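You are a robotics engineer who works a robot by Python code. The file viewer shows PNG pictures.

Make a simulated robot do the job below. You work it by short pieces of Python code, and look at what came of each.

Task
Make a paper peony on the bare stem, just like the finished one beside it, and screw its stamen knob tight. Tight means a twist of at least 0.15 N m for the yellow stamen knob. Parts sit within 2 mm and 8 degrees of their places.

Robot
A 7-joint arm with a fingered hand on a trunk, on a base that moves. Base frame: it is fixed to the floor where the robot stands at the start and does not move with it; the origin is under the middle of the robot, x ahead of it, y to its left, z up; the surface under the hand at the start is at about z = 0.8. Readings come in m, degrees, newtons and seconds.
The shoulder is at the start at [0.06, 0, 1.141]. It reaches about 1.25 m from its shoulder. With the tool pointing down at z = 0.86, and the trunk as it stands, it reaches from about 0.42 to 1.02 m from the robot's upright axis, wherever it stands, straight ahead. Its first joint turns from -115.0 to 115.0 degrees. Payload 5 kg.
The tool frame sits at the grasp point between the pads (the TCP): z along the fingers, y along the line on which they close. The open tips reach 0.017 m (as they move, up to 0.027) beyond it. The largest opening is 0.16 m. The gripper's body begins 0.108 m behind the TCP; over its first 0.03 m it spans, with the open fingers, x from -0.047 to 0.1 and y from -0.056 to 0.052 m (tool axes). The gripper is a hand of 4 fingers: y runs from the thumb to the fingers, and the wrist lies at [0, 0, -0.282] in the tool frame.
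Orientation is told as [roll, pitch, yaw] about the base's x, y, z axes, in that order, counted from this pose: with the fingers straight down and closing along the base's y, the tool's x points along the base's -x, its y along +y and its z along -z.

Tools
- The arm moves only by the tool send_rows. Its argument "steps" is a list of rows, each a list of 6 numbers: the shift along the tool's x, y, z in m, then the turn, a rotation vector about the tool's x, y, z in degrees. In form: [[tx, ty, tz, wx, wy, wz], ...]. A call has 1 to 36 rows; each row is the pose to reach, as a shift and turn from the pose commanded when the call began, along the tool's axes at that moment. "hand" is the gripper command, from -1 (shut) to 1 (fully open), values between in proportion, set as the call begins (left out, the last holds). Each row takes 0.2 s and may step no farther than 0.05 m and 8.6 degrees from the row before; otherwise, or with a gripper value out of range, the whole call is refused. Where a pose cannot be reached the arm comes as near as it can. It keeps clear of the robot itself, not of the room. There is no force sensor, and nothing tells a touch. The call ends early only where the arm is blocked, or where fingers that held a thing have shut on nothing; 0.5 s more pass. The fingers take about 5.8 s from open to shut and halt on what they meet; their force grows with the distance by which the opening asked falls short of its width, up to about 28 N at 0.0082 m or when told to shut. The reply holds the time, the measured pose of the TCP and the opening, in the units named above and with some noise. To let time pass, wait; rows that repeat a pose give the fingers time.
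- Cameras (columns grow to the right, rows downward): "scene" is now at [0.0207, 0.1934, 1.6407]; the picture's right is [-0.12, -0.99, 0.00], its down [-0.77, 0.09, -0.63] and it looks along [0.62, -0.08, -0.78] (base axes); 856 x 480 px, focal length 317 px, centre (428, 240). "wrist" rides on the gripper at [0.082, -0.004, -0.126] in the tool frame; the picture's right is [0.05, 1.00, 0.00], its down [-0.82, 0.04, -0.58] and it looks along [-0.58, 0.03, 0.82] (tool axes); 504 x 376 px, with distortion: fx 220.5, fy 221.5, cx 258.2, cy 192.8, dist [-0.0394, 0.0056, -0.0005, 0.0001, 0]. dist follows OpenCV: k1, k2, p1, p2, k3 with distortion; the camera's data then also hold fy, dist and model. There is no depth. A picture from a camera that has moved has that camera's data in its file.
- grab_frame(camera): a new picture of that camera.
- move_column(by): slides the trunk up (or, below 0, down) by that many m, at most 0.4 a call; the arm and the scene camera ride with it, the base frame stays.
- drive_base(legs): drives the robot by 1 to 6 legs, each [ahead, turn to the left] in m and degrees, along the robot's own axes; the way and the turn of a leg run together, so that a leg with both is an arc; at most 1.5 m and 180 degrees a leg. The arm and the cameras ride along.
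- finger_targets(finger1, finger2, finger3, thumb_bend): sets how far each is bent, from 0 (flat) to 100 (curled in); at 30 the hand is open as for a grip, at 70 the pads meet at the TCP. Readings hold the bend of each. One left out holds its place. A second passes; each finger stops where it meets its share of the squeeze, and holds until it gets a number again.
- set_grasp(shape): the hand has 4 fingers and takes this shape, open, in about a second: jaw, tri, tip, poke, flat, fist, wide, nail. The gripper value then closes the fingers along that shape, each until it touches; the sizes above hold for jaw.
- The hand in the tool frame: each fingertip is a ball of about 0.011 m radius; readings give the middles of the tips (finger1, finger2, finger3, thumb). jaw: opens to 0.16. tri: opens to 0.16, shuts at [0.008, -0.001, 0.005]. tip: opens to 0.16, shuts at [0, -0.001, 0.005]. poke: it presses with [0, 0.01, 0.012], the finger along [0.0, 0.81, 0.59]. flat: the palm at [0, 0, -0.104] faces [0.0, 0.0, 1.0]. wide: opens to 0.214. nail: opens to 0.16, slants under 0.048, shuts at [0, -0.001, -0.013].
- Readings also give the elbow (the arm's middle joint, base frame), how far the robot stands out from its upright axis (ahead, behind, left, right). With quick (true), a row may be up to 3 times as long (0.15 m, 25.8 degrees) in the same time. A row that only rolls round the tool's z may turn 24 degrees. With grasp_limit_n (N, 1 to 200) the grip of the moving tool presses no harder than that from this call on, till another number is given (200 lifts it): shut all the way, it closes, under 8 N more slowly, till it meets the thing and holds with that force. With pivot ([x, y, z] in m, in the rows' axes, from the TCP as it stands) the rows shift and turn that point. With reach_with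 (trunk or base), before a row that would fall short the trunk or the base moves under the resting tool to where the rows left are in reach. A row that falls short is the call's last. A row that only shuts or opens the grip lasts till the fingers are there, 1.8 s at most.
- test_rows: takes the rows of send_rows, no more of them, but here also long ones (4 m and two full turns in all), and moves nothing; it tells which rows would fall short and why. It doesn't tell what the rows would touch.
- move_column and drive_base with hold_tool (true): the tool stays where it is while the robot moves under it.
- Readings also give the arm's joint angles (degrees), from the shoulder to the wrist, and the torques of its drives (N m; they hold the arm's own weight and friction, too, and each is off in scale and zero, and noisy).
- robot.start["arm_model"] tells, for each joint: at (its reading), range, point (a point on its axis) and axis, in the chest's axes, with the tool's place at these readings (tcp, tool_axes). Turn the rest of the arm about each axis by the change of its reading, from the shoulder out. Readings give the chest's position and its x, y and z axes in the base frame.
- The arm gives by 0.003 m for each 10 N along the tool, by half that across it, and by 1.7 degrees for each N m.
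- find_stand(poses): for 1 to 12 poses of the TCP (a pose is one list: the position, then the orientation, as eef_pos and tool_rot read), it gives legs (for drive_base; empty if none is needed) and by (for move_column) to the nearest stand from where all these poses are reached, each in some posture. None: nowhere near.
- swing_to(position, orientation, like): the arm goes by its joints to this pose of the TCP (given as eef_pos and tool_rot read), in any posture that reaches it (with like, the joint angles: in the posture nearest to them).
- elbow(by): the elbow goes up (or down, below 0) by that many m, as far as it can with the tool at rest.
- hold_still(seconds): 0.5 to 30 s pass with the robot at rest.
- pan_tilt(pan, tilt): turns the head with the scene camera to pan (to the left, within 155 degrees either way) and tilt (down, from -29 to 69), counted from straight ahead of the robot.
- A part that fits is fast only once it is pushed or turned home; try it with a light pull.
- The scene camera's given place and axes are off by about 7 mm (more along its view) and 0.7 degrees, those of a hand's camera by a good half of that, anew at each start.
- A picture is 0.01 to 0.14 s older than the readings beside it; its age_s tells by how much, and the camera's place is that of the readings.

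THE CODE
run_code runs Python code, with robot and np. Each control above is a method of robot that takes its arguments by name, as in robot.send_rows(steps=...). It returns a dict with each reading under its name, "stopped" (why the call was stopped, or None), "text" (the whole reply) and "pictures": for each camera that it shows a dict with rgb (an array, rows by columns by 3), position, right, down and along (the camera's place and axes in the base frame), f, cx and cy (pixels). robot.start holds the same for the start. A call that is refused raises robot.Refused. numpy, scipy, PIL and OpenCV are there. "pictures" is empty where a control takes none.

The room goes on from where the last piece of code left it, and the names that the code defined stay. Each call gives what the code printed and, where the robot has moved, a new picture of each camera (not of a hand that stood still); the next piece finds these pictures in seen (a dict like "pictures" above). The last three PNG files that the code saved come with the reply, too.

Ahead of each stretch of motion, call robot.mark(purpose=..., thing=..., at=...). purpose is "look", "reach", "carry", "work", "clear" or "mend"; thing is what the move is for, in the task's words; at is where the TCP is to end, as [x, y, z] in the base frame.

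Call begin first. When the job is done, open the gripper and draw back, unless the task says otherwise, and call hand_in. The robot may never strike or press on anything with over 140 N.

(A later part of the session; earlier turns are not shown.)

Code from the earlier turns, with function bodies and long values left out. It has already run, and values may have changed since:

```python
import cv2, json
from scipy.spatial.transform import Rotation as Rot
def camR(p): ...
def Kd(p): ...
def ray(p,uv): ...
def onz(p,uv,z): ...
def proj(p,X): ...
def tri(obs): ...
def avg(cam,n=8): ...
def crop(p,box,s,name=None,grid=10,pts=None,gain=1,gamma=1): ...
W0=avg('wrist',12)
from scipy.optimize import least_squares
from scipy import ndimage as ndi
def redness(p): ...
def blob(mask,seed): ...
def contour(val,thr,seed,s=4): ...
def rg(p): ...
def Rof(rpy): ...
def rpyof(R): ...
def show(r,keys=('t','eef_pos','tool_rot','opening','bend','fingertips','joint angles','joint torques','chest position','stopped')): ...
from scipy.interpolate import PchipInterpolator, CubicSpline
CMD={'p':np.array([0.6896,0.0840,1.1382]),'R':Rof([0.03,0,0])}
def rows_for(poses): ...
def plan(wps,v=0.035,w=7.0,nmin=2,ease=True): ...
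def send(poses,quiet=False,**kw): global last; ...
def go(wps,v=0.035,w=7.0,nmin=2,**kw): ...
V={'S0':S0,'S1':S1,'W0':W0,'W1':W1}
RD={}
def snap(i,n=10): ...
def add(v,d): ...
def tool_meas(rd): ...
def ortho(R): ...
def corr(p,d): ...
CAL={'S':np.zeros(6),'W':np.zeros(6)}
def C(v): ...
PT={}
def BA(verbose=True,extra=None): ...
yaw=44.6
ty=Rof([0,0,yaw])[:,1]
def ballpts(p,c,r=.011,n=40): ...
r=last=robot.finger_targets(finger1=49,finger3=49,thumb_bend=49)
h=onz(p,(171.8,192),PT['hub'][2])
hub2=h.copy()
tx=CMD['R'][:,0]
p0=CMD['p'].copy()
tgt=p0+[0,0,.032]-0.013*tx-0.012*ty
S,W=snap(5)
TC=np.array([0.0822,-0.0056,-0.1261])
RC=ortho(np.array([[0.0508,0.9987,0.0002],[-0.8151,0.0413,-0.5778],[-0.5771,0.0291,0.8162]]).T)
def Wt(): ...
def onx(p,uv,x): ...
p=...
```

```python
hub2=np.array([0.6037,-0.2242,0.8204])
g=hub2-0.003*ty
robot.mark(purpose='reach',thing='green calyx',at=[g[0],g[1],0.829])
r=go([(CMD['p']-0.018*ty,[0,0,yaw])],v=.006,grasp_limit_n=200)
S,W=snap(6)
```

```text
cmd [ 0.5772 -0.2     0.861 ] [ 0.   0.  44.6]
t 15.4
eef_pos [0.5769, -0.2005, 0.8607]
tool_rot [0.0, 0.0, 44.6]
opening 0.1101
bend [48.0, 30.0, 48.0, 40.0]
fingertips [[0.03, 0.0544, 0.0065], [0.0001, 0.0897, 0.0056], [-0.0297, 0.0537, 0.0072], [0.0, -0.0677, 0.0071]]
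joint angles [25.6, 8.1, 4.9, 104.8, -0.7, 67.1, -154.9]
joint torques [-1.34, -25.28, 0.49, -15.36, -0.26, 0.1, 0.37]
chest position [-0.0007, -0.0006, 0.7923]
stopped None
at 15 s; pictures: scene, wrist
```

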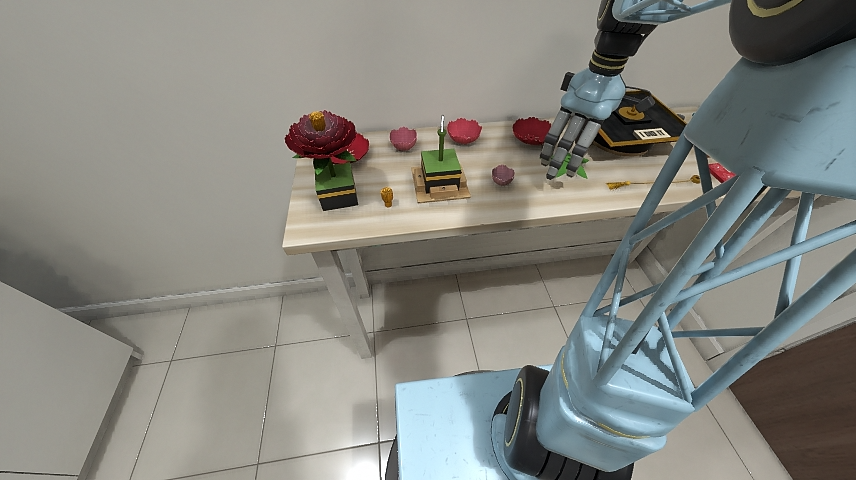

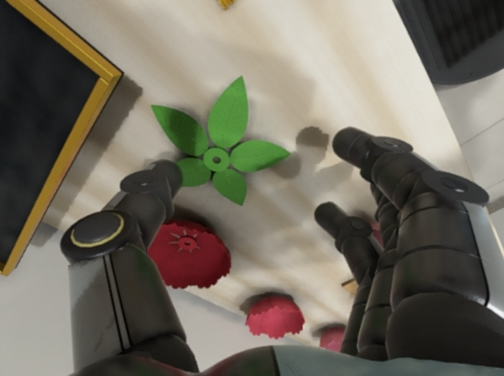

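```python
g=hub2+0.004*ty
robot.mark(purpose='reach',thing='green calyx',at=[g[0],g[1],0.822])
r=last=robot.finger_targets(finger1=53,finger3=53,thumb_bend=44); show(r,('t','bend','fingertips'))
r=go([([g[0],g[1],0.845],[0,0,yaw])],v=.015)
S,W=snap(7)
def tipsW(): return [CMD['p']+CMD['R']@np.array(f) for f in last['fingertips']]
print(tipsW())
pts=[proj(C(W),[t[0]+.011*np.cos(a),t[1]+.011*np.sin(a),0.813]) for t in tipsW() for a in np.linspace(0,6.28,30)]
crop(W,(0,50,420,270),4,'a.png',grid=20,gamma=.7,pts=pts+[proj(C(W),hub2)])
```

```text
t 16.3
bend [53.0, 30.0, 53.0, 43.0]
fingertips [[0.03, 0.0453, 0.0069], [0.0001, 0.0897, 0.0056], [-0.0302, 0.0451, 0.0064], [0.0, -0.065, 0.0058]]
cmd [ 0.6009 -0.2214  0.845 ] [ 0.   0.  44.6]
t 17.6
eef_pos [0.6013, -0.2218, 0.8431]
tool_rot [0.1, 0.0, 44.6]
opening 0.0988
bend [53.0, 30.0, 53.0, 43.0]
fingertips [[0.03, 0.0453, 0.0069], [0.0001, 0.0897, 0.0056], [-0.0302, 0.0451, 0.0064], [0.0, -0.065, 0.0058]]
joint angles [26.1, 12.1, 4.5, 101.8, -1.0, 66.2, -155.8]
joint torques [-1.57, -29.09, 0.63, -15.91, -0.22, 0.15, 0.36]
chest position [-0.0006, -0.0006, 0.7923]
stopped None
[array([ 0.5477, -0.2102,  0.8381]), array([ 0.5378, -0.1576,  0.8394]), array([ 0.5907, -0.168 ,  0.8386]), array([ 0.6465, -0.2676,  0.8392])]
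at 18 s; pictures: scene, wrist, a.png
```

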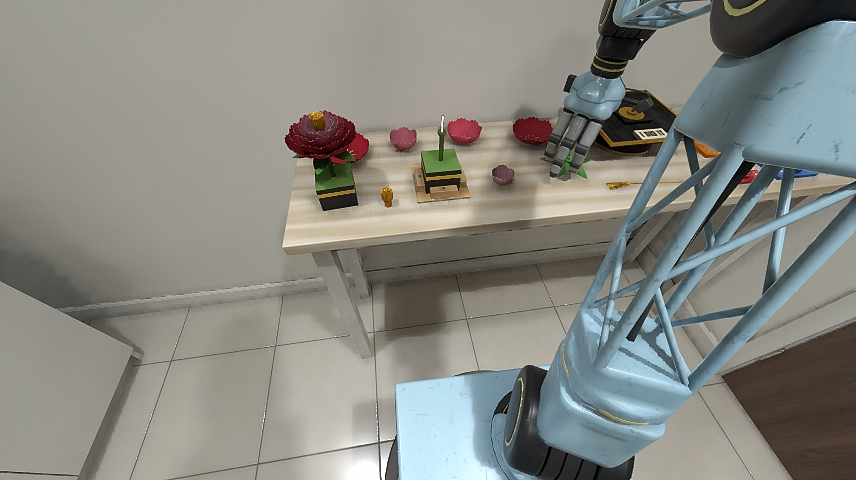

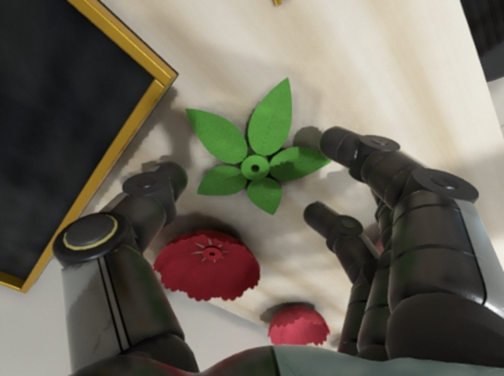

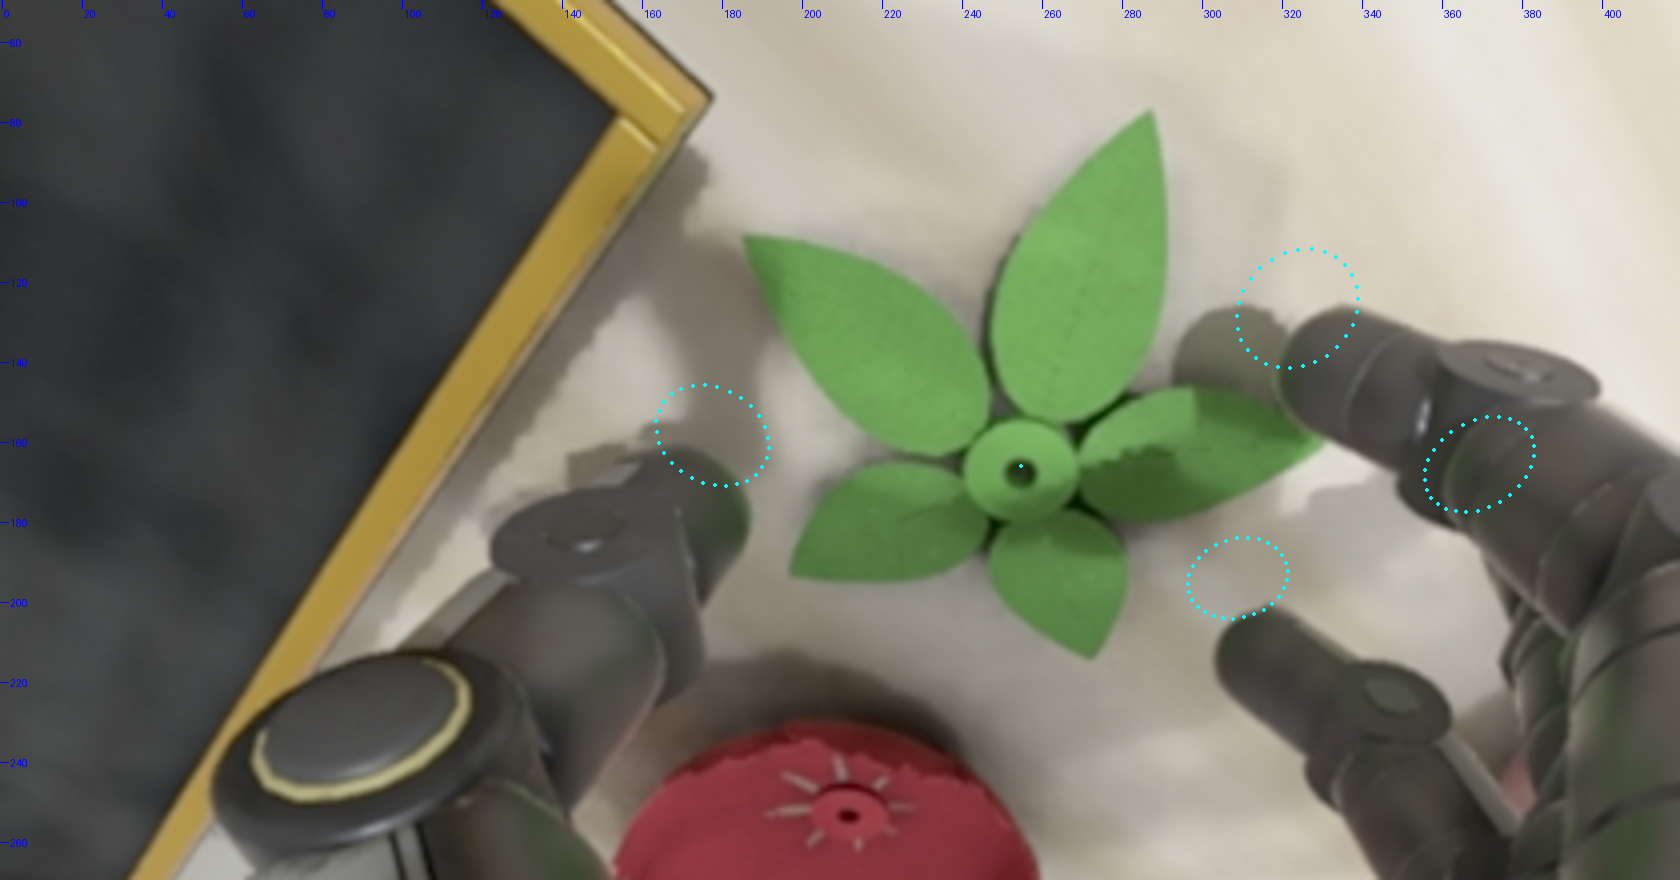

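```python
hub2=onz(C('W7'),(254.5,167.5),.8204); print(hub2)
hub2=(hub2+np.array([0.6037,-0.2242,0.8204]))/2
g=hub2+0.007*ty
r=go([([g[0],g[1],0.821],[0,0,yaw])],v=.012,grasp_limit_n=12)
S,W=snap(8,4)
def green(p):
    a=np.asarray(p['rgb'],float); return a[...,1]-(a[...,0]+a[...,2])/2
uv=proj(C(W),hub2+[0.008,0,0]); ok=green(W)[int(uv[1]),int(uv[0])]; print(ok)
if ok>15:
    r=last=robot.finger_targets(finger1=68,finger3=68,thumb_bend=58); show(r,('t','bend','fingertips'))
    r=last=robot.hold_still(seconds=1.0); show(r,('t','bend','fingertips'))
S,W=snap(9)
crop(W,(100,50,420,270),4,'a.png',grid=20,gamma=.7,pts=[proj(C(W),hub2)])
```

```text
[ 0.6046 -0.2234  0.8204]
cmd [ 0.5992 -0.2188  0.821 ] [ 0.   0.  44.6]
t 18.7
eef_pos [0.5992, -0.2186, 0.8199]
tool_rot [0.0, 0.0, 44.6]
opening 0.0988
bend [53.0, 30.0, 53.0, 43.0]
fingertips [[0.03, 0.0453, 0.0069], [0.0001, 0.0897, 0.0056], [-0.0302, 0.0451, 0.0064], [0.0, -0.065, 0.0058]]
joint angles [26.0, 12.6, 4.6, 104.1, -1.1, 63.3, -155.5]
joint torques [-1.77, -28.8, 0.92, -15.75, -0.21, 0.18, 0.35]
chest position [-0.0006, -0.0006, 0.7923]
stopped None
37.25
t 19.9
bend [58.0, 30.0, 58.0, 57.0]
fingertips [[0.0299, 0.0341, 0.0088], [0.0001, 0.0897, 0.0056], [-0.0292, 0.034, 0.0098], [-0.0001, -0.04, 0.0043]]
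t 21.0
bend [58.0, 30.0, 58.0, 57.0]
fingertips [[0.0299, 0.0341, 0.0088], [0.0001, 0.0897, 0.0056], [-0.0292, 0.034, 0.0098], [0.0003, -0.0388, 0.0037]]
at 21 s; pictures: scene, wrist, a.png
```

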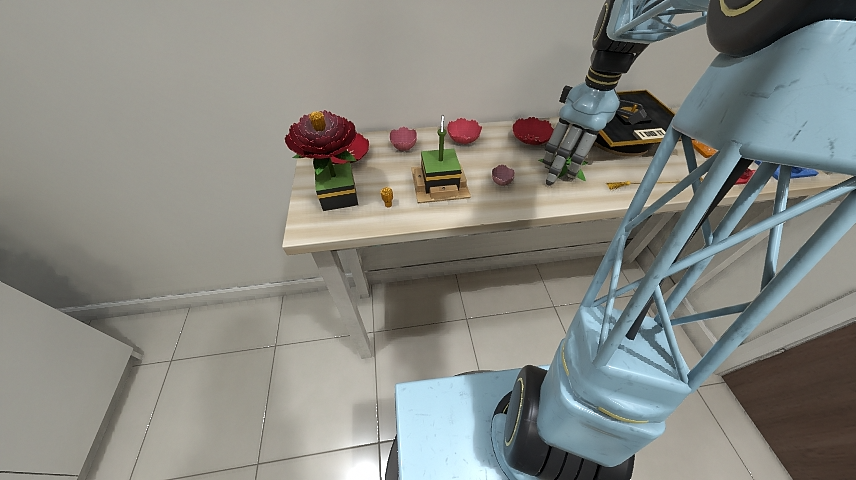

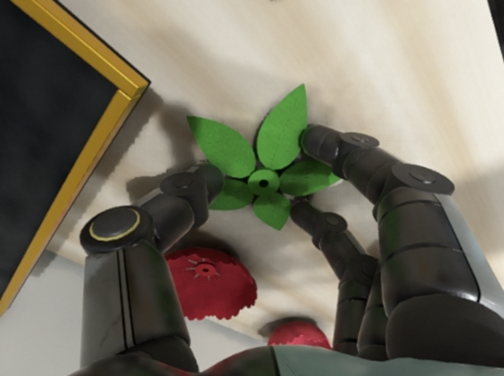

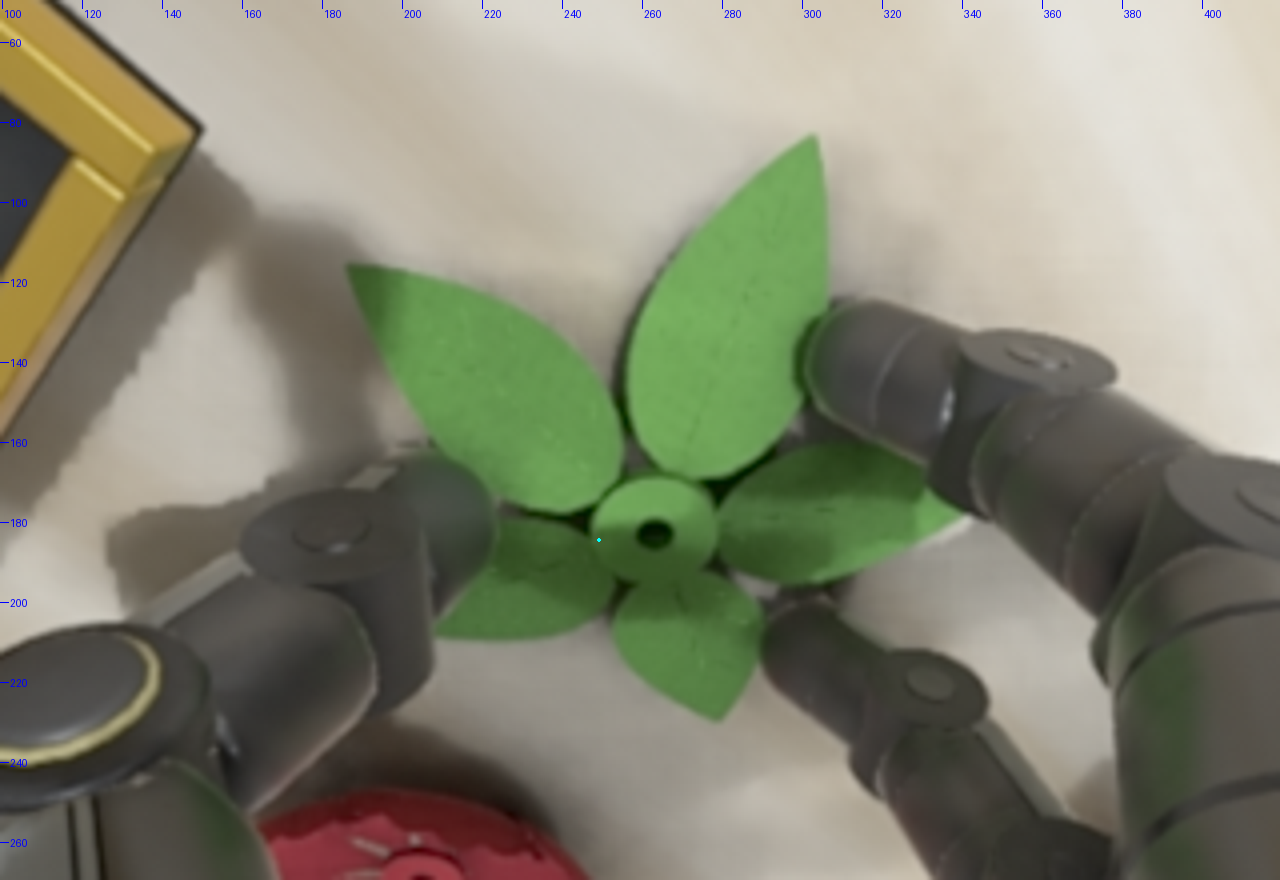

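```python
r=last=robot.finger_targets(thumb_bend=64); show(r,('t','bend','fingertips'))
S,W=snap(10,4)
crop(W,(140,60,400,260),4,'a.png',grid=20,gamma=.7)
robot.mark(purpose='carry',thing='green calyx',at=[0.572,0.097,0.94])
r=go([(CMD['p']+[0,0,.035]+0.004*ty,[0,0,yaw])],v=.012)
S,W=snap(11)
crop(W,(140,60,400,260),4,'b.png',grid=20,gamma=.7)
crop(S,(500,100,640,200),8,'c.png',gamma=.7)
```

```text
t 21.8
bend [57.0, 30.0, 57.0, 60.0]
fingertips [[0.0299, 0.0341, 0.0088], [0.0001, 0.0897, 0.0056], [-0.0297, 0.0353, 0.0094], [0.0003, -0.0353, 0.0056]]
cmd [ 0.5964 -0.2159  0.856 ] [ 0.   0.  44.6]
t 23.2
eef_pos [0.595, -0.2173, 0.8551]
tool_rot [-0.1, 0.1, 44.5]
opening 0.0554
bend [59.0, 30.0, 59.0, 61.0]
fingertips [[0.0302, 0.0296, 0.0093], [0.0001, 0.0897, 0.0056], [-0.0298, 0.0313, 0.0093], [-0.0008, -0.0332, 0.0051]]
joint angles [26.1, 10.8, 4.7, 102.0, -0.9, 67.3, -155.6]
joint torques [-1.13, -27.07, 0.33, -15.99, -0.25, 0.06, 0.36]
chest position [-0.0008, -0.0005, 0.7923]
stopped None
at 23 s; pictures: scene, wrist, a.png, b.png, c.png
```

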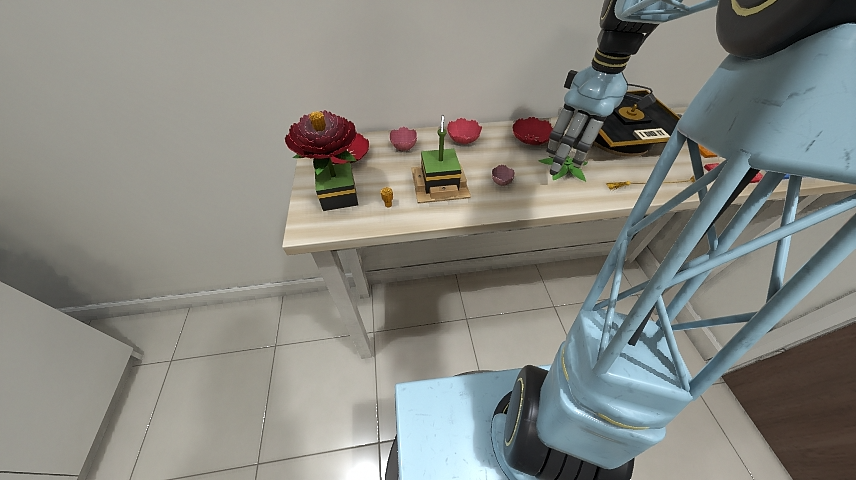

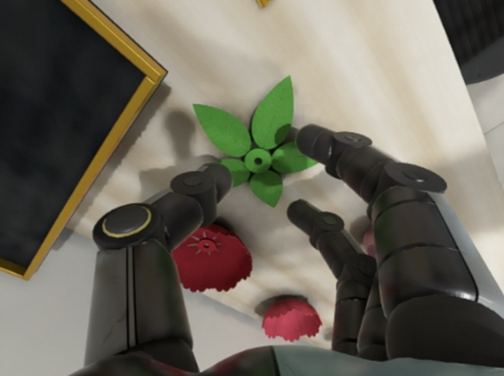

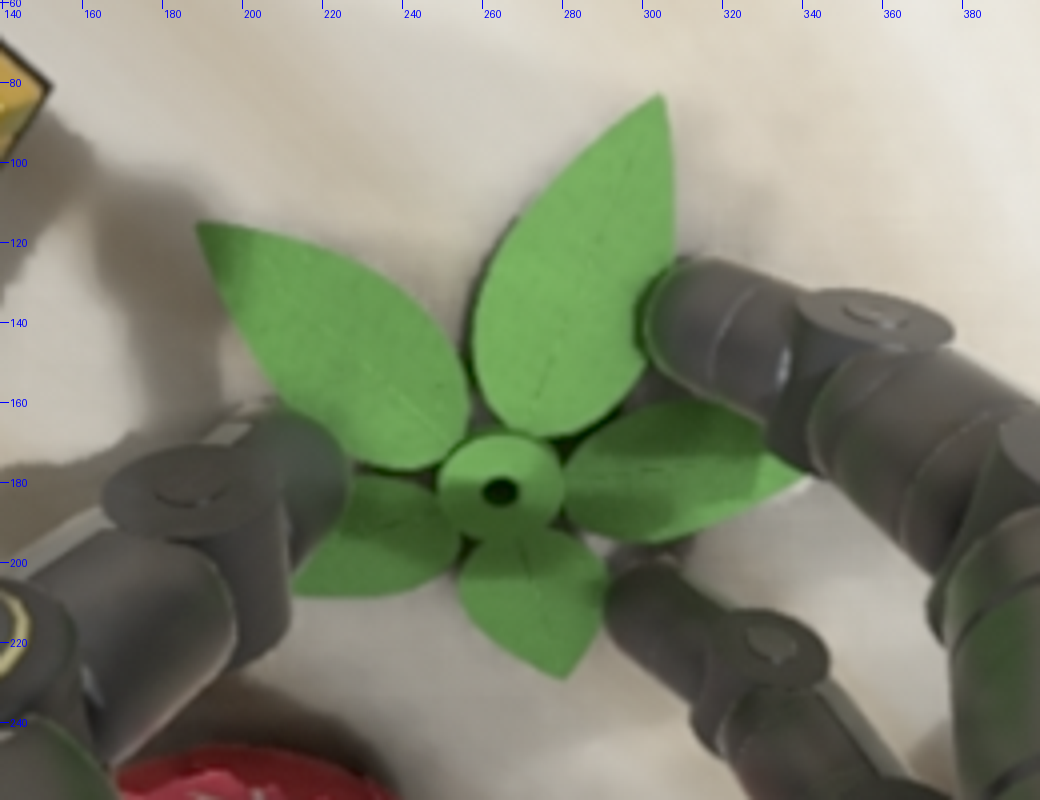

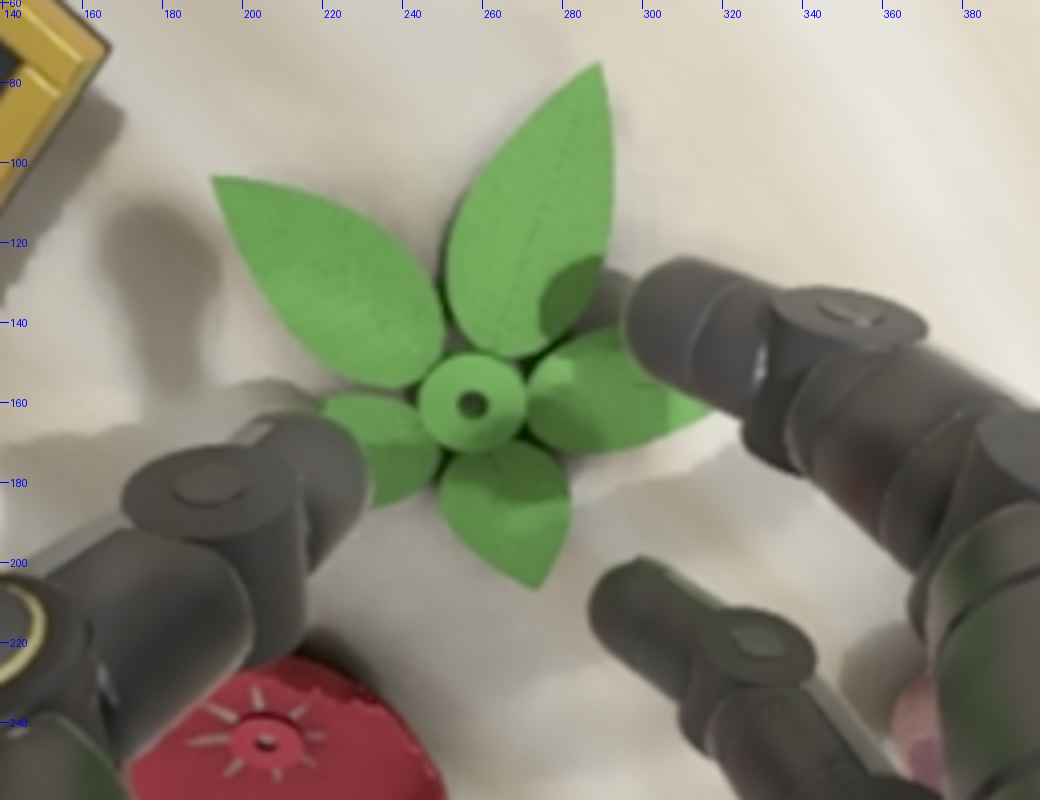

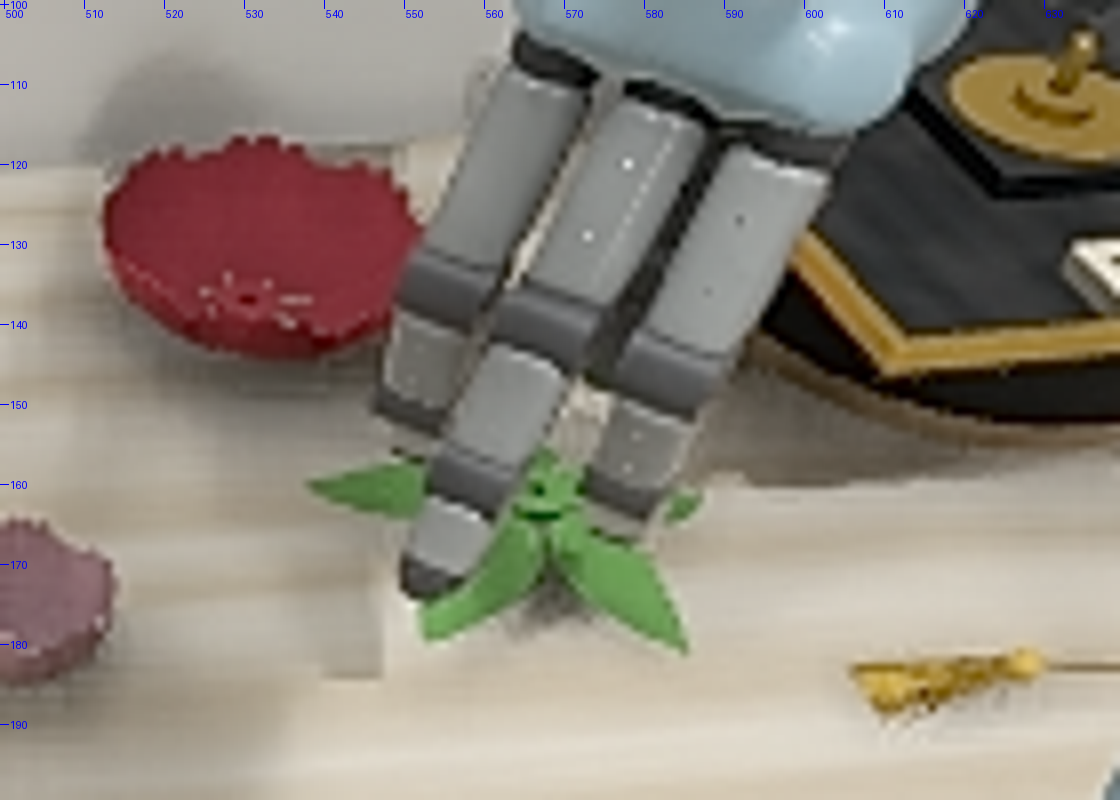

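```python
from scipy.spatial import cKDTree
def gr(p):
    a=np.asarray(p['rgb'],float); return (a[...,1]-(a[...,0]+a[...,2])/2)
def contours(val,thr,box,s=4):
    x0,y0,x1,y1=box
    v=cv2.resize(val[y0:y1,x0:x1].astype(np.float32),None,fx=s,fy=s,interpolation=cv2.INTER_LINEAR)
    cs=cv2.findContours((v>thr).astype(np.uint8),cv2.RETR_LIST,cv2.CHAIN_APPROX_NONE)[0]
    return np.vstack([(c[::3,0,:]+.5)/s-.5+[x0,y0] for c in cs if len(c)>100])
views={'W2':(156.1,49.1),'W3':(264.9,145.7),'W5':(195.5,157.6),'W7':(254.5,167.5),'W4':(171.8,192),'S2':(562,175.3)}
dat={}
for v,uv in views.items():
    p=C(v); h=onz(p,uv,.8204); u=proj(p,h+0.08*np.array([[np.cos(a),np.sin(a),-.2] for a in np.linspace(0,6.28,20)]))
    box=(max(0,int(u[:,0].min())),max(0,int(u[:,1].min())),int(u[:,0].max()),int(u[:,1].max()))
    c=contours(gr(p),30 if v!='W4' else 24,box); rr=np.linalg.norm(onz(p,c,.815)[:,:2]-h[:2],axis=1)
    dat[v]=(p,h,c[(rr>0.027)&(c[:,1]>1)])
kn=np.array([.012,.02,.028,.036,.045,.055,.066])
def outline(x,h,a0,n=150):
    r=np.linspace(kn[0],kn[-1],n); w=CubicSpline(kn,np.r_[.005,.0115,x[:5]])(r); t=(r-.012)/.054
    z=x[5]*(1-t)**2+2*x[6]*t*(1-t)+x[7]*t*t
    o=[]
    for k in range(5):
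        a=np.radians(a0+72*k);e=np.array([np.cos(a),np.sin(a)]);f=np.array([-e[1],e[0]])
        for sg in(1,-1): o.append(np.c_[h[:2]+np.outer(r,e)+sg*np.outer(w,f),h[2]+z])
    return np.vstack(o)
def res(x):
    o=[]
    for i,(v,(p,h,c)) in enumerate(dat.items()):
        o.append(cKDTree(proj(p,outline(x,h,x[8+i]*1000,400))).query(c)[0])
    return np.concatenate(o)
s=least_squares(res,np.r_[.0145,.014,.011,.006,.0005,-.002,-.008,-.018,[.0622]*6],loss='cauchy',f_scale=.7,x_scale=.001,diff_step=1e-2)
x=s.x;print(x,np.median(s.fun))
for r_ in [.02,.03,.035,.04,.05,.066]:
    t=(r_-.012)/.054;print(r_,x[5]*(1-t)**2+2*x[6]*t*(1-t)+x[7]*t*t)
leafx=x
p,h,c=dat['W5'];crop(p,(120,60,280,210),7,'a.png',pts=proj(p,outline(x,h,x[10]*1000,20)),gamma=.6)
crop(V['S11'],(530,145,600,190),16,'b.png',gamma=.6)
```

```text
[ 0.015   0.0145  0.0118  0.0069 -0.0009 -0.0032 -0.0102 -0.0174  0.0626  0.0628  0.0626  0.0626  0.0627  0.0624] 0.3882793632630054
0.02 -0.005290012738930105
0.03 -0.007903241845433343
0.035 -0.009212788522852466
0.04 -0.010524289949716586
0.05 -0.01315315705177984
0.066 -0.017375607930463454
at 23 s; pictures: a.png, b.png
```

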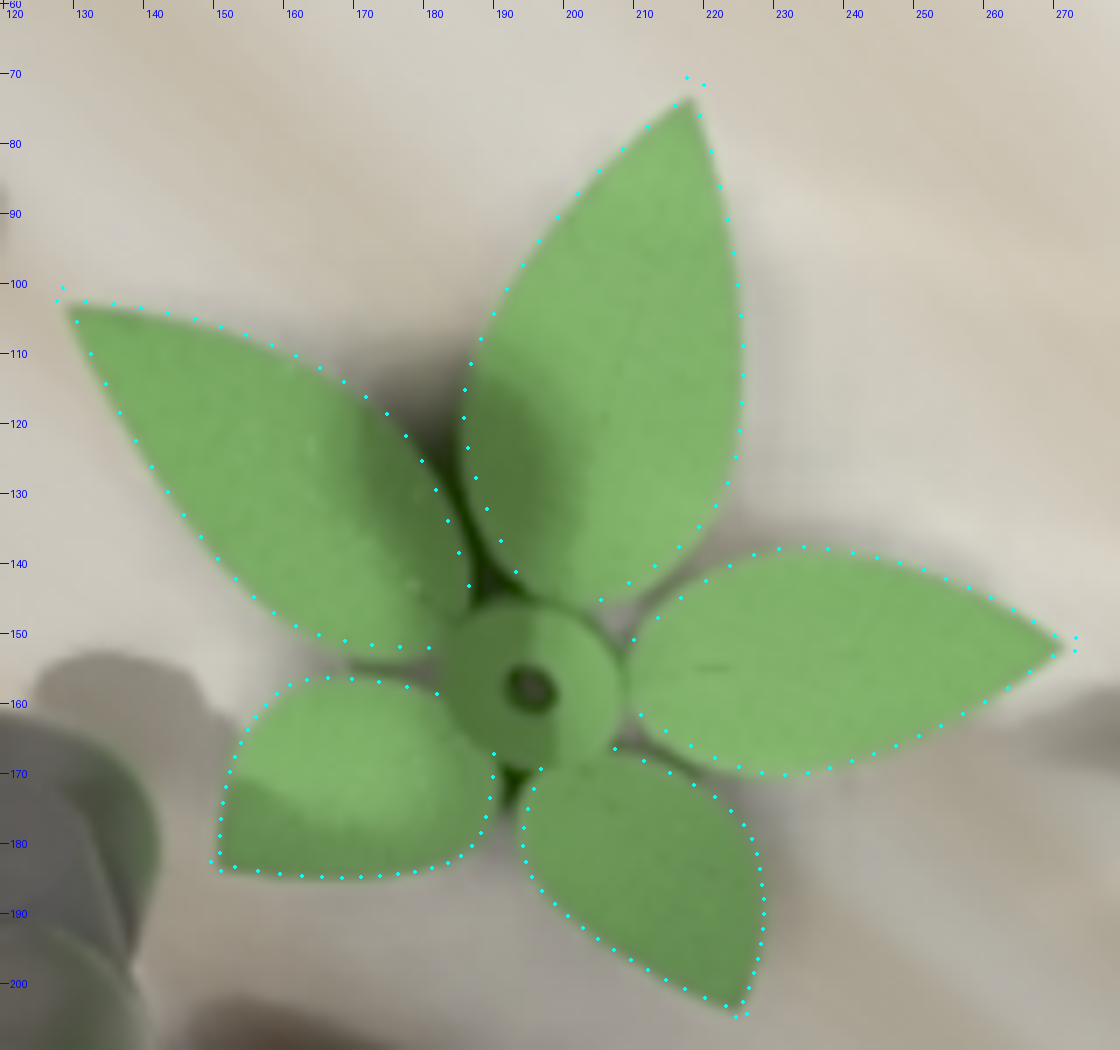

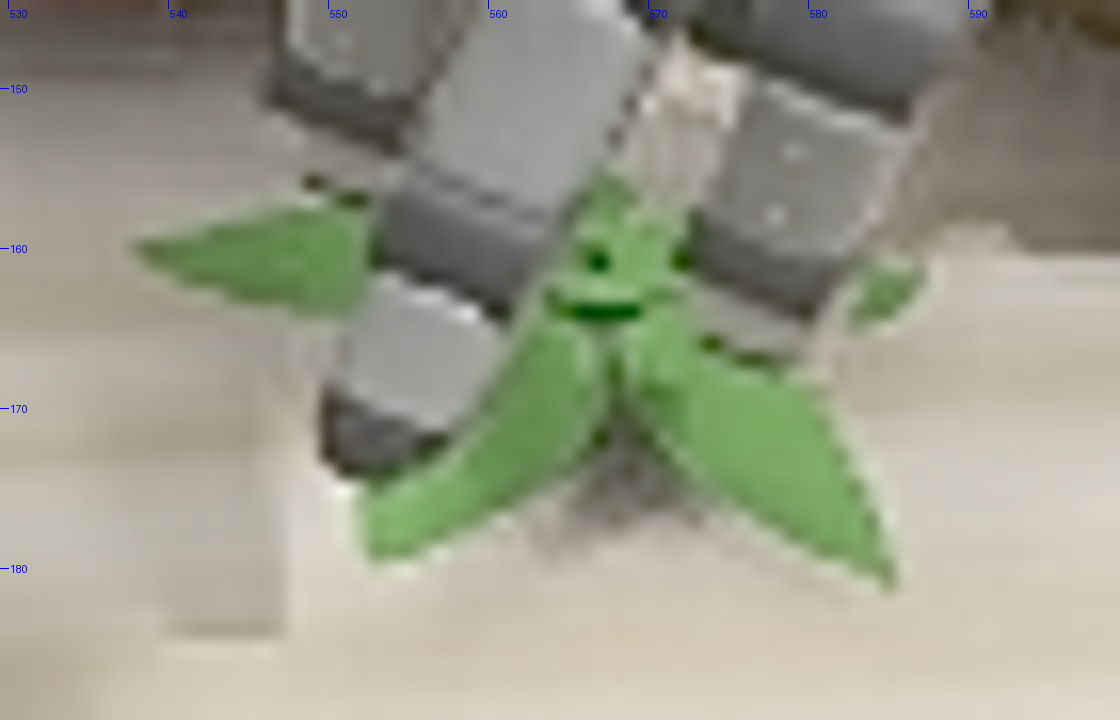

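```python
def gray(p): return np.asarray(p['rgb'],float).mean(2)
def edge_pts(p,c,r,angs,span=5):
    u=proj(p,c); b=ballpts(p,c,r,200)-u; ab=np.arctan2(b[:,1],b[:,0]); G=gray(p); o=[]
    for a in np.radians(angs):
        R_=np.linalg.norm(b[np.argmin(abs((ab-a+np.pi)%(2*np.pi)-np.pi))]); t=np.arange(R_-span,R_+span,.1)
        q=u+np.outer(t,[np.cos(a),np.sin(a)]); gv=ndi.map_coordinates(G,[q[:,1],q[:,0]],order=3)
        o.append(q[np.argmax(np.gradient(ndi.gaussian_filter1d(gv,5)))])
    return np.array(o)
nom=np.array([[.03,.0902,.0062],[0,.0902,.0062],[-.03,.0902,.0062],[0,-.0928,.004]])
SIL=[]
wt=Wt();wt['rgb']=V['W3']['rgb']
for i,an in [(0,range(150,275,10)),(1,range(160,270,10)),(2,range(170,270,10)),(3,range(265,375,10))]:
    SIL.append(('T',i,nom[i],edge_pts(wt,nom[i],.0105 if i<3 else .012,an)))
c=RD[2][1]
for i,an in [(0,range(10,100,15)),(3,range(85,190,15))]:
    cc=c['p']+c['R']@nom[i]; SIL.append(('S2',i,cc,edge_pts(C('S2'),cc,.0105,an,3)))
def silres(x,rad):
    o=[]
    for v,i,cc,pts in SIL:
        if v=='T':
            p=dict(W0);p['position']=TC;p['right'],p['down'],p['along']=RC.T;p=corr(p,x[6:12])
        else: p=corr(V[v],x[:6])
        d=np.linalg.norm(np.cross(ray(p,pts),cc-p['position']),axis=1)
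        o.append(d-rad[int(i==3)])
    return o
for o in silres(np.r_[CAL['S'],CAL['W']],[.011,.013]): print(np.round(o*1e3,1))
def f(y):
    o=[]
    for v,i,cc,pts in SIL[:4]:
        p=Wt();d=np.linalg.norm(np.cross(ray(p,pts),cc-p['position']-y[:3]),axis=1);o.append(d-y[3+int(i==3)])
    return np.concatenate(o)*1e3
s=least_squares(f,[0,0,0,.011,.013],x_scale=.001);print(s.x*1e3,np.std(s.fun))
s=least_squares(lambda y:f(np.r_[y,.011,.013]),[0,0,0],x_scale=.001);print(s.x*1e3,np.std(s.fun))
crop(wt,(90,110,460,250),4,'a.png',grid=20,gamma=.6,pts=np.vstack([a[3] for a in SIL[:4]]))
for v,uv in [('W9',(263,182.7)),('W10',(264.6,182.2))]:
    print(onz(Wt(),uv,0.0),onz(Wt(),uv,0.003))
```

```text
[-1.1 -1.4 -1.5 -1.5 -1.5 -1.6 -1.6 -1.6 -1.5 -1.5 -1.4 -1.4 -1.2]
[-1.  -1.3 -1.4 -1.5 -1.6 -1.7 -1.8 -1.8 -1.7 -1.8 -1.7]
[-1.  -1.3 -1.4 -1.5 -1.7 -1.7 -1.8 -1.9 -2.  -2. ]
[-1.2 -1.2 -1.4 -1.6 -1.6 -1.4 -1.4 -1.4 -1.3 -1.1 -0.9]
[ 0.8  0.3  0.1 -0.5 -0.7 -1.4]
[-1.6 -1.6 -1.8 -1.9 -2.  -1.9 -1.7]
[-0.06   -0.0113  1.7076 10.3318 12.5772] 0.0985690335996627
[-0.2379 -0.1913  2.7748] 0.1362671195474048
[0.0016 0.001  0.    ] [-0.0003  0.0012  0.003 ]
[0.002  0.0021 0.    ] [0.0001 0.0023 0.003 ]
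at 23 s; pictures: a.png
```

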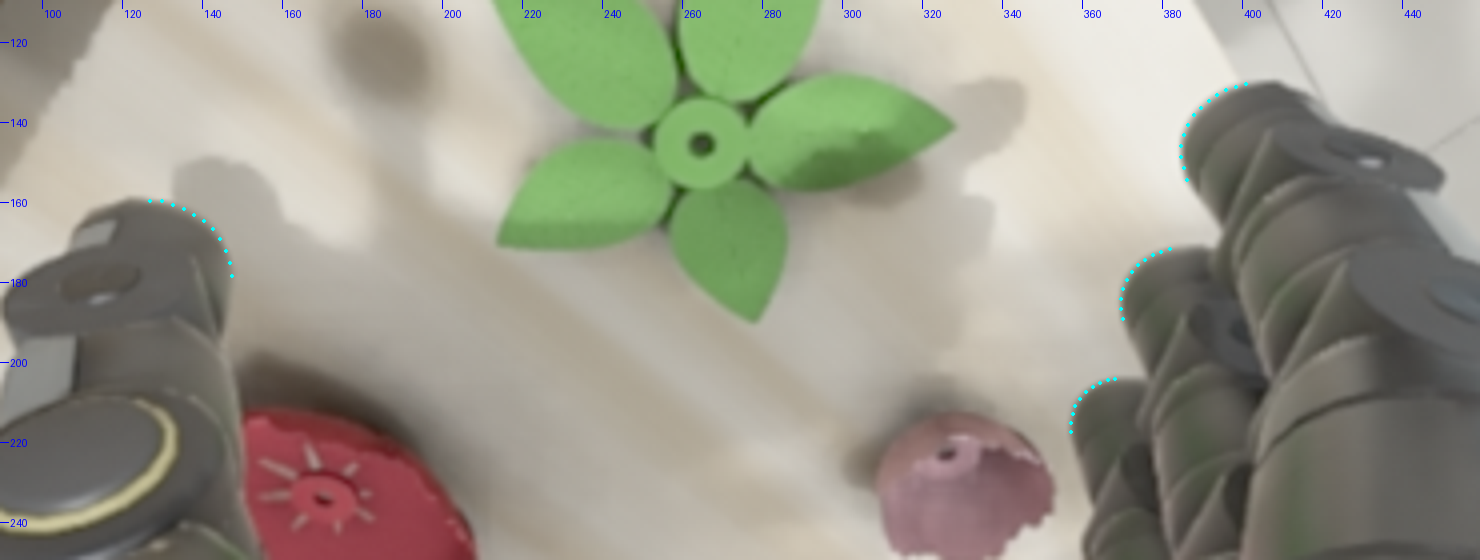

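```python
def extra(x,P): return np.concatenate(silres(x,[.0106,.0127])[:4])/0.001
BA(False,extra)
for k in ['hub','leaf1','leaf2','leaf3','leaf4','leaf5','c2','c5','pintop','collar','knobtop','brdNL','brdNR','mknobtop']: print(k,PT[k])
def Ccmd(i):
    c=RD[i][1];p=dict(V['W%d'%i]);p['position']=c['p']+c['R']@TC;p['right'],p['down'],p['along']=(c['R']@RC).T;return corr(p,CAL['W'])
print(onz(C('W11'),(257.6,160.2),PT['hub'][2]),onz(Ccmd(11),(257.6,160.2),PT['hub'][2]))
for i,uv in [(3,(170.5,234.2)),(5,(172.4,241.6)),(7,(211.5,253.2)),(11,(206,244.8))]:
    print(i,proj(C('W%d'%i),PT['c2'])-uv,proj(Ccmd(i),PT['c2'])-uv)
for i in RD:
    c=RD[i][1];p=V['W%d'%i]; Rt=ortho(camR(p))@RC.T
    print(i,np.round((np.array(RD[i][0]['eef_pos'])-c['p'])*1e3,1),np.round((p['position']-Rt@TC-c['p'])*1e3,1),np.round(Rot.from_matrix(Rt@c['R'].T).as_rotvec(degrees=True),2))
```

```text
S [ 1.6218  5.5077 -9.4126] [-0.3276  0.1329 -0.4903] W [-1.4691 -1.8338  0.7208] [-0.2571  0.2005  0.4459] sdW [0.5674 0.5026 0.5664] [0.1417 0.1526 0.0935] rms 0.1518903630783786
hub [ 0.5442 -0.1849  0.8184]
leaf1 [ 0.6096 -0.1954  0.8008]
leaf2 [ 0.5747 -0.1264  0.7998]
leaf3 [ 0.4982 -0.1385  0.8002]
leaf4 [ 0.4858 -0.2143  0.8021]
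leaf5 [ 0.5542 -0.2497  0.8012]
c2 [ 0.723  -0.1725  0.8039]
c5 [ 0.5603 -0.0486  0.8048]
pintop [0.5721 0.0967 0.9686]
collar [0.5722 0.0969 0.9345]
knobtop [0.5145 0.2188 0.8385]
brdNL [0.5109 0.1548 0.8025]
brdNR [0.5144 0.0349 0.8033]
mknobtop [0.5516 0.3262 0.9952]
[ 0.5956 -0.2203  0.8184] [ 0.5982 -0.2179  0.8184]
3 [ 0.0534 -0.0695] [-0.1968 -0.3916]
5 [-1.2161  0.4541] [-0.5536  0.2072]
7 [-1.6219 -0.3185] [-0.6843 -0.5103]
11 [0.0376 2.9275] [ 0.4026 -0.0566]
2 [ 0.8 -0.1 -0.6] [ 0.7 -0.2 -0.1] [ 0.02  0.02 -0.02]
3 [-0.9 -0.5 -0.8] [-0.6 -0.7  0.2] [ 0.08 -0.02 -0.04]
4 [0.7 0.6 0. ] [-0.5 -0.8 -1.1] [-0.01  0.1   0.01]
5 [ 0.6  0.1 -1.5] [ 0.3  1.  -0.8] [ 0.04  0.08 -0.1 ]
6 [-0.3 -0.5 -0.3] [-0.4 -1.3 -1.1] [-0.05 -0.07 -0.01]
7 [ 0.4 -0.4 -1.9] [ 0.4  1.6 -1.3] [-0.02  0.02 -0.07]
8 [-0.   0.2 -1.1] [-0.2  0.6  0.1] [-0.07 -0.04 -0.07]
9 [0.8 0.6 1.2] [-1.7  0.3  0.7] [ 0.11  0.14 -0.08]
10 [ 1.  -0.4  0.4] [0.1 0.8 1.4] [-0.08 -0.08 -0.01]
11 [-1.4 -1.4 -0.9] [-1.6 -1.4 -2.5] [-0.06  0.04 -0.  ]
at 23 s; pictures: none, as the robot has not moved
```

```python
def setcmdpose(p,c):
    p=dict(p);p['position']=c['p']+c['R']@TC;p['right'],p['down'],p['along']=(c['R']@RC).T;return p
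for i in RD: V['W%d'%i]=setcmdpose(V['W%d'%i],RD[i][1])
V['W0']=setcmdpose(W0,{'p':np.array([0.6897,0.0842,1.1378]),'R':Rof([0,0,0])})
def snap(i=None,n=10):
    global S,W
    if i is None: i=max(RD)+1
    S=V['S%d'%i]=avg('scene',n);W=V['W%d'%i]=setcmdpose(avg('wrist',n),CMD);RD[i]=({k:v for k,v in last.items() if k!='pictures'},dict(CMD))
    print('snap',i);return S,W
BA(False,extra)
for k in ['hub','leaf1','leaf2','leaf3','leaf4','leaf5','c2','c5','pintop','collar']: print(k,PT[k])
hub3=onz(C('W11'),(257.6,160.2),PT['hub'][2]);print(hub3)
Rg=Rof([0,0,44.6])@Rot.from_euler('x',-2.5,degrees=True).as_matrix()
robot.mark(purpose='mend',thing='green calyx',at=[hub3[0],hub3[1],0.819])
r=last=robot.finger_targets(finger1=54,finger3=54,thumb_bend=52); show(r,('t','bend','fingertips'))
r=go([([hub3[0],hub3[1],0.819],Rg)],v=.014,grasp_limit_n=22)
snap(n=4);print(tipsW())
crop(W,(140,60,400,260),4,'a.png',grid=20,gamma=.7,pts=[proj(C(W),hub3),proj(C(W),PT['c2'])])
```

```text
S [ 0.8134  3.6121 -8.1912] [-0.3779  0.1698 -0.4341] W [-1.283  -2.7896  0.7095] [-0.5899  0.1452  0.5337] sdW [0.5628 0.5281 0.5753] [0.1492 0.1525 0.0957] rms 0.16011655101830238
hub [ 0.5448 -0.1843  0.8188]
leaf1 [ 0.6098 -0.1948  0.8019]
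leaf2 [ 0.5752 -0.126   0.8006]
leaf3 [ 0.499  -0.1378  0.8004]
leaf4 [ 0.4866 -0.2135  0.8028]
leaf5 [ 0.5547 -0.2488  0.8017]
c2 [ 0.7234 -0.172   0.8047]
c5 [ 0.5611 -0.048   0.8053]
pintop [0.572  0.0969 0.9695]
collar [0.5722 0.0971 0.9354]
[ 0.5981 -0.2179  0.8188]
t 24.4
bend [55.0, 30.0, 54.0, 52.0]
fingertips [[0.03, 0.0412, 0.0074], [0.0001, 0.0897, 0.0056], [-0.0302, 0.0421, 0.0065], [-0.0005, -0.047, 0.0043]]
cmd [ 0.5981 -0.2179  0.819 ] [ 2.5 -0.  44.6]
t 25.7
eef_pos [0.5986, -0.2165, 0.8201]
tool_rot [2.1, 0.0, 44.4]
opening 0.0804
bend [54.0, 30.0, 54.0, 52.0]
fingertips [[0.0302, 0.0423, 0.0069], [0.0001, 0.0897, 0.0056], [-0.0302, 0.0421, 0.0065], [-0.0005, -0.047, 0.0043]]
joint angles [26.3, 13.5, 4.7, 102.9, -0.4, 65.5, -156.1]
joint torques [-2.39, -27.32, 0.38, -14.52, -0.25, 0.19, 0.39]
chest position [-0.0008, -0.0005, 0.7924]
stopped None
snap 12
[array([ 0.5467, -0.2088,  0.814 ]), array([ 0.5349, -0.154 ,  0.8173]), array([ 0.5899, -0.1666,  0.8143]), array([ 0.6313, -0.2509,  0.8127])]
at 26 s; pictures: scene, wrist, a.png
```

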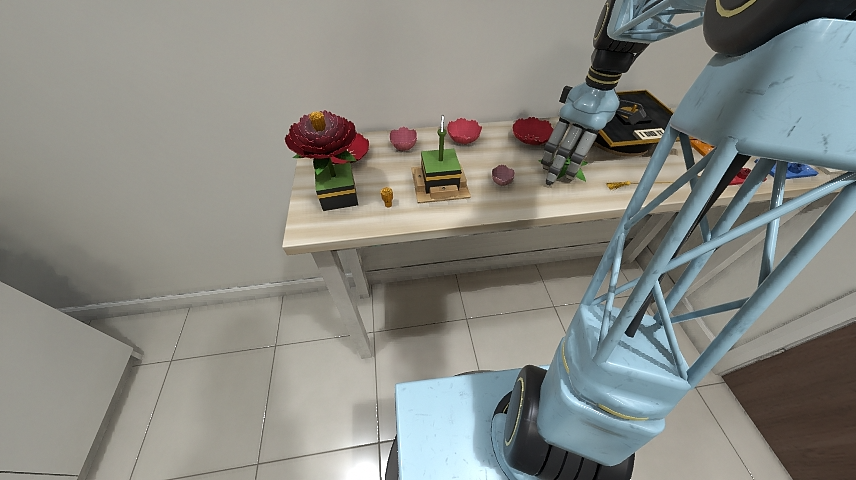

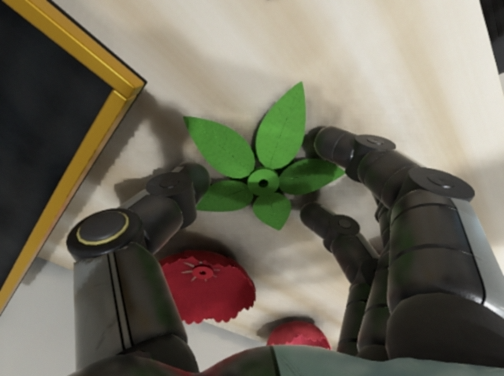

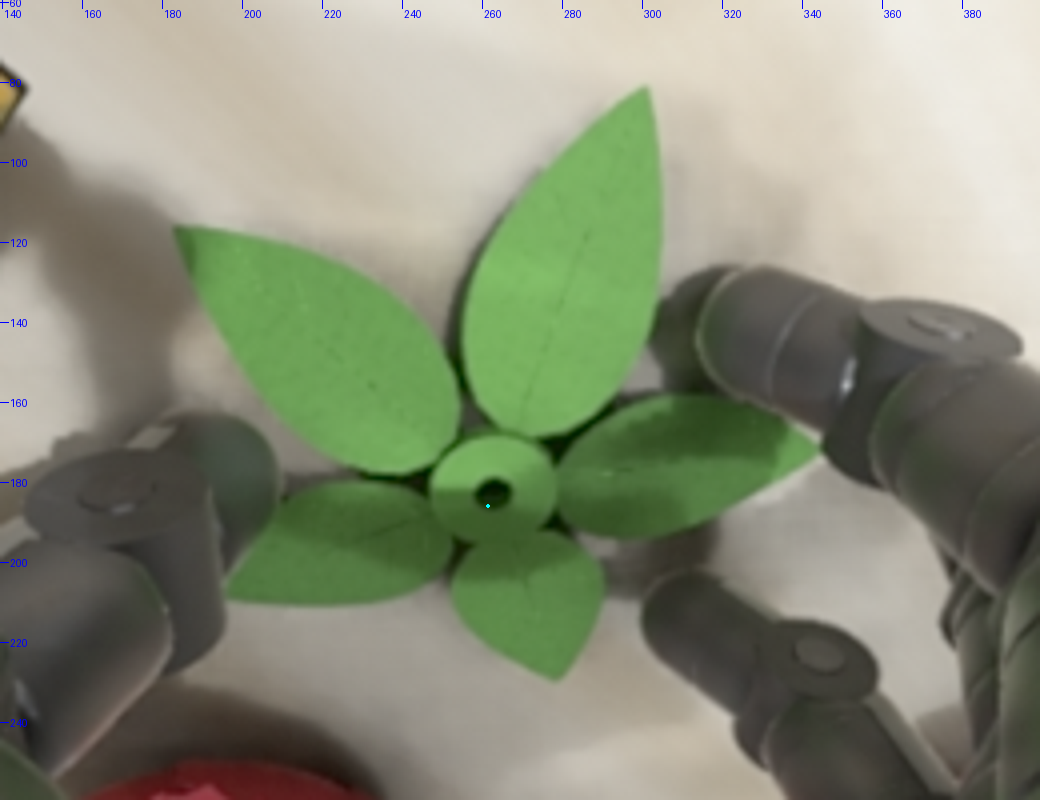

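```python
robot.mark(purpose='reach',thing='green calyx',at=CMD['p'].tolist())
r=last=robot.finger_targets(finger1=66,finger3=66,thumb_bend=66); show(r)
snap(n=4)
crop(W,(140,60,400,260),4,'a.png',grid=20,gamma=.6)
```

```text
t 27.0
eef_pos [0.598, -0.2187, 0.8215]
tool_rot [2.5, -0.1, 44.5]
opening 0.06
bend [61.0, 30.0, 61.0, 58.0]
fingertips [[0.0293, 0.0276, 0.008], [0.0001, 0.0897, 0.0056], [-0.0304, 0.0295, 0.0081], [0.0005, -0.0405, 0.0056]]
joint angles [26.5, 13.7, 4.7, 102.5, -0.1, 66.2, -156.3]
joint torques [-1.41, -23.65, -0.05, -12.56, -0.27, -0.12, 0.3]
chest position [-0.0009, -0.0005, 0.7923]
stopped None
snap 13
at 27 s; pictures: scene, wrist, a.png
```

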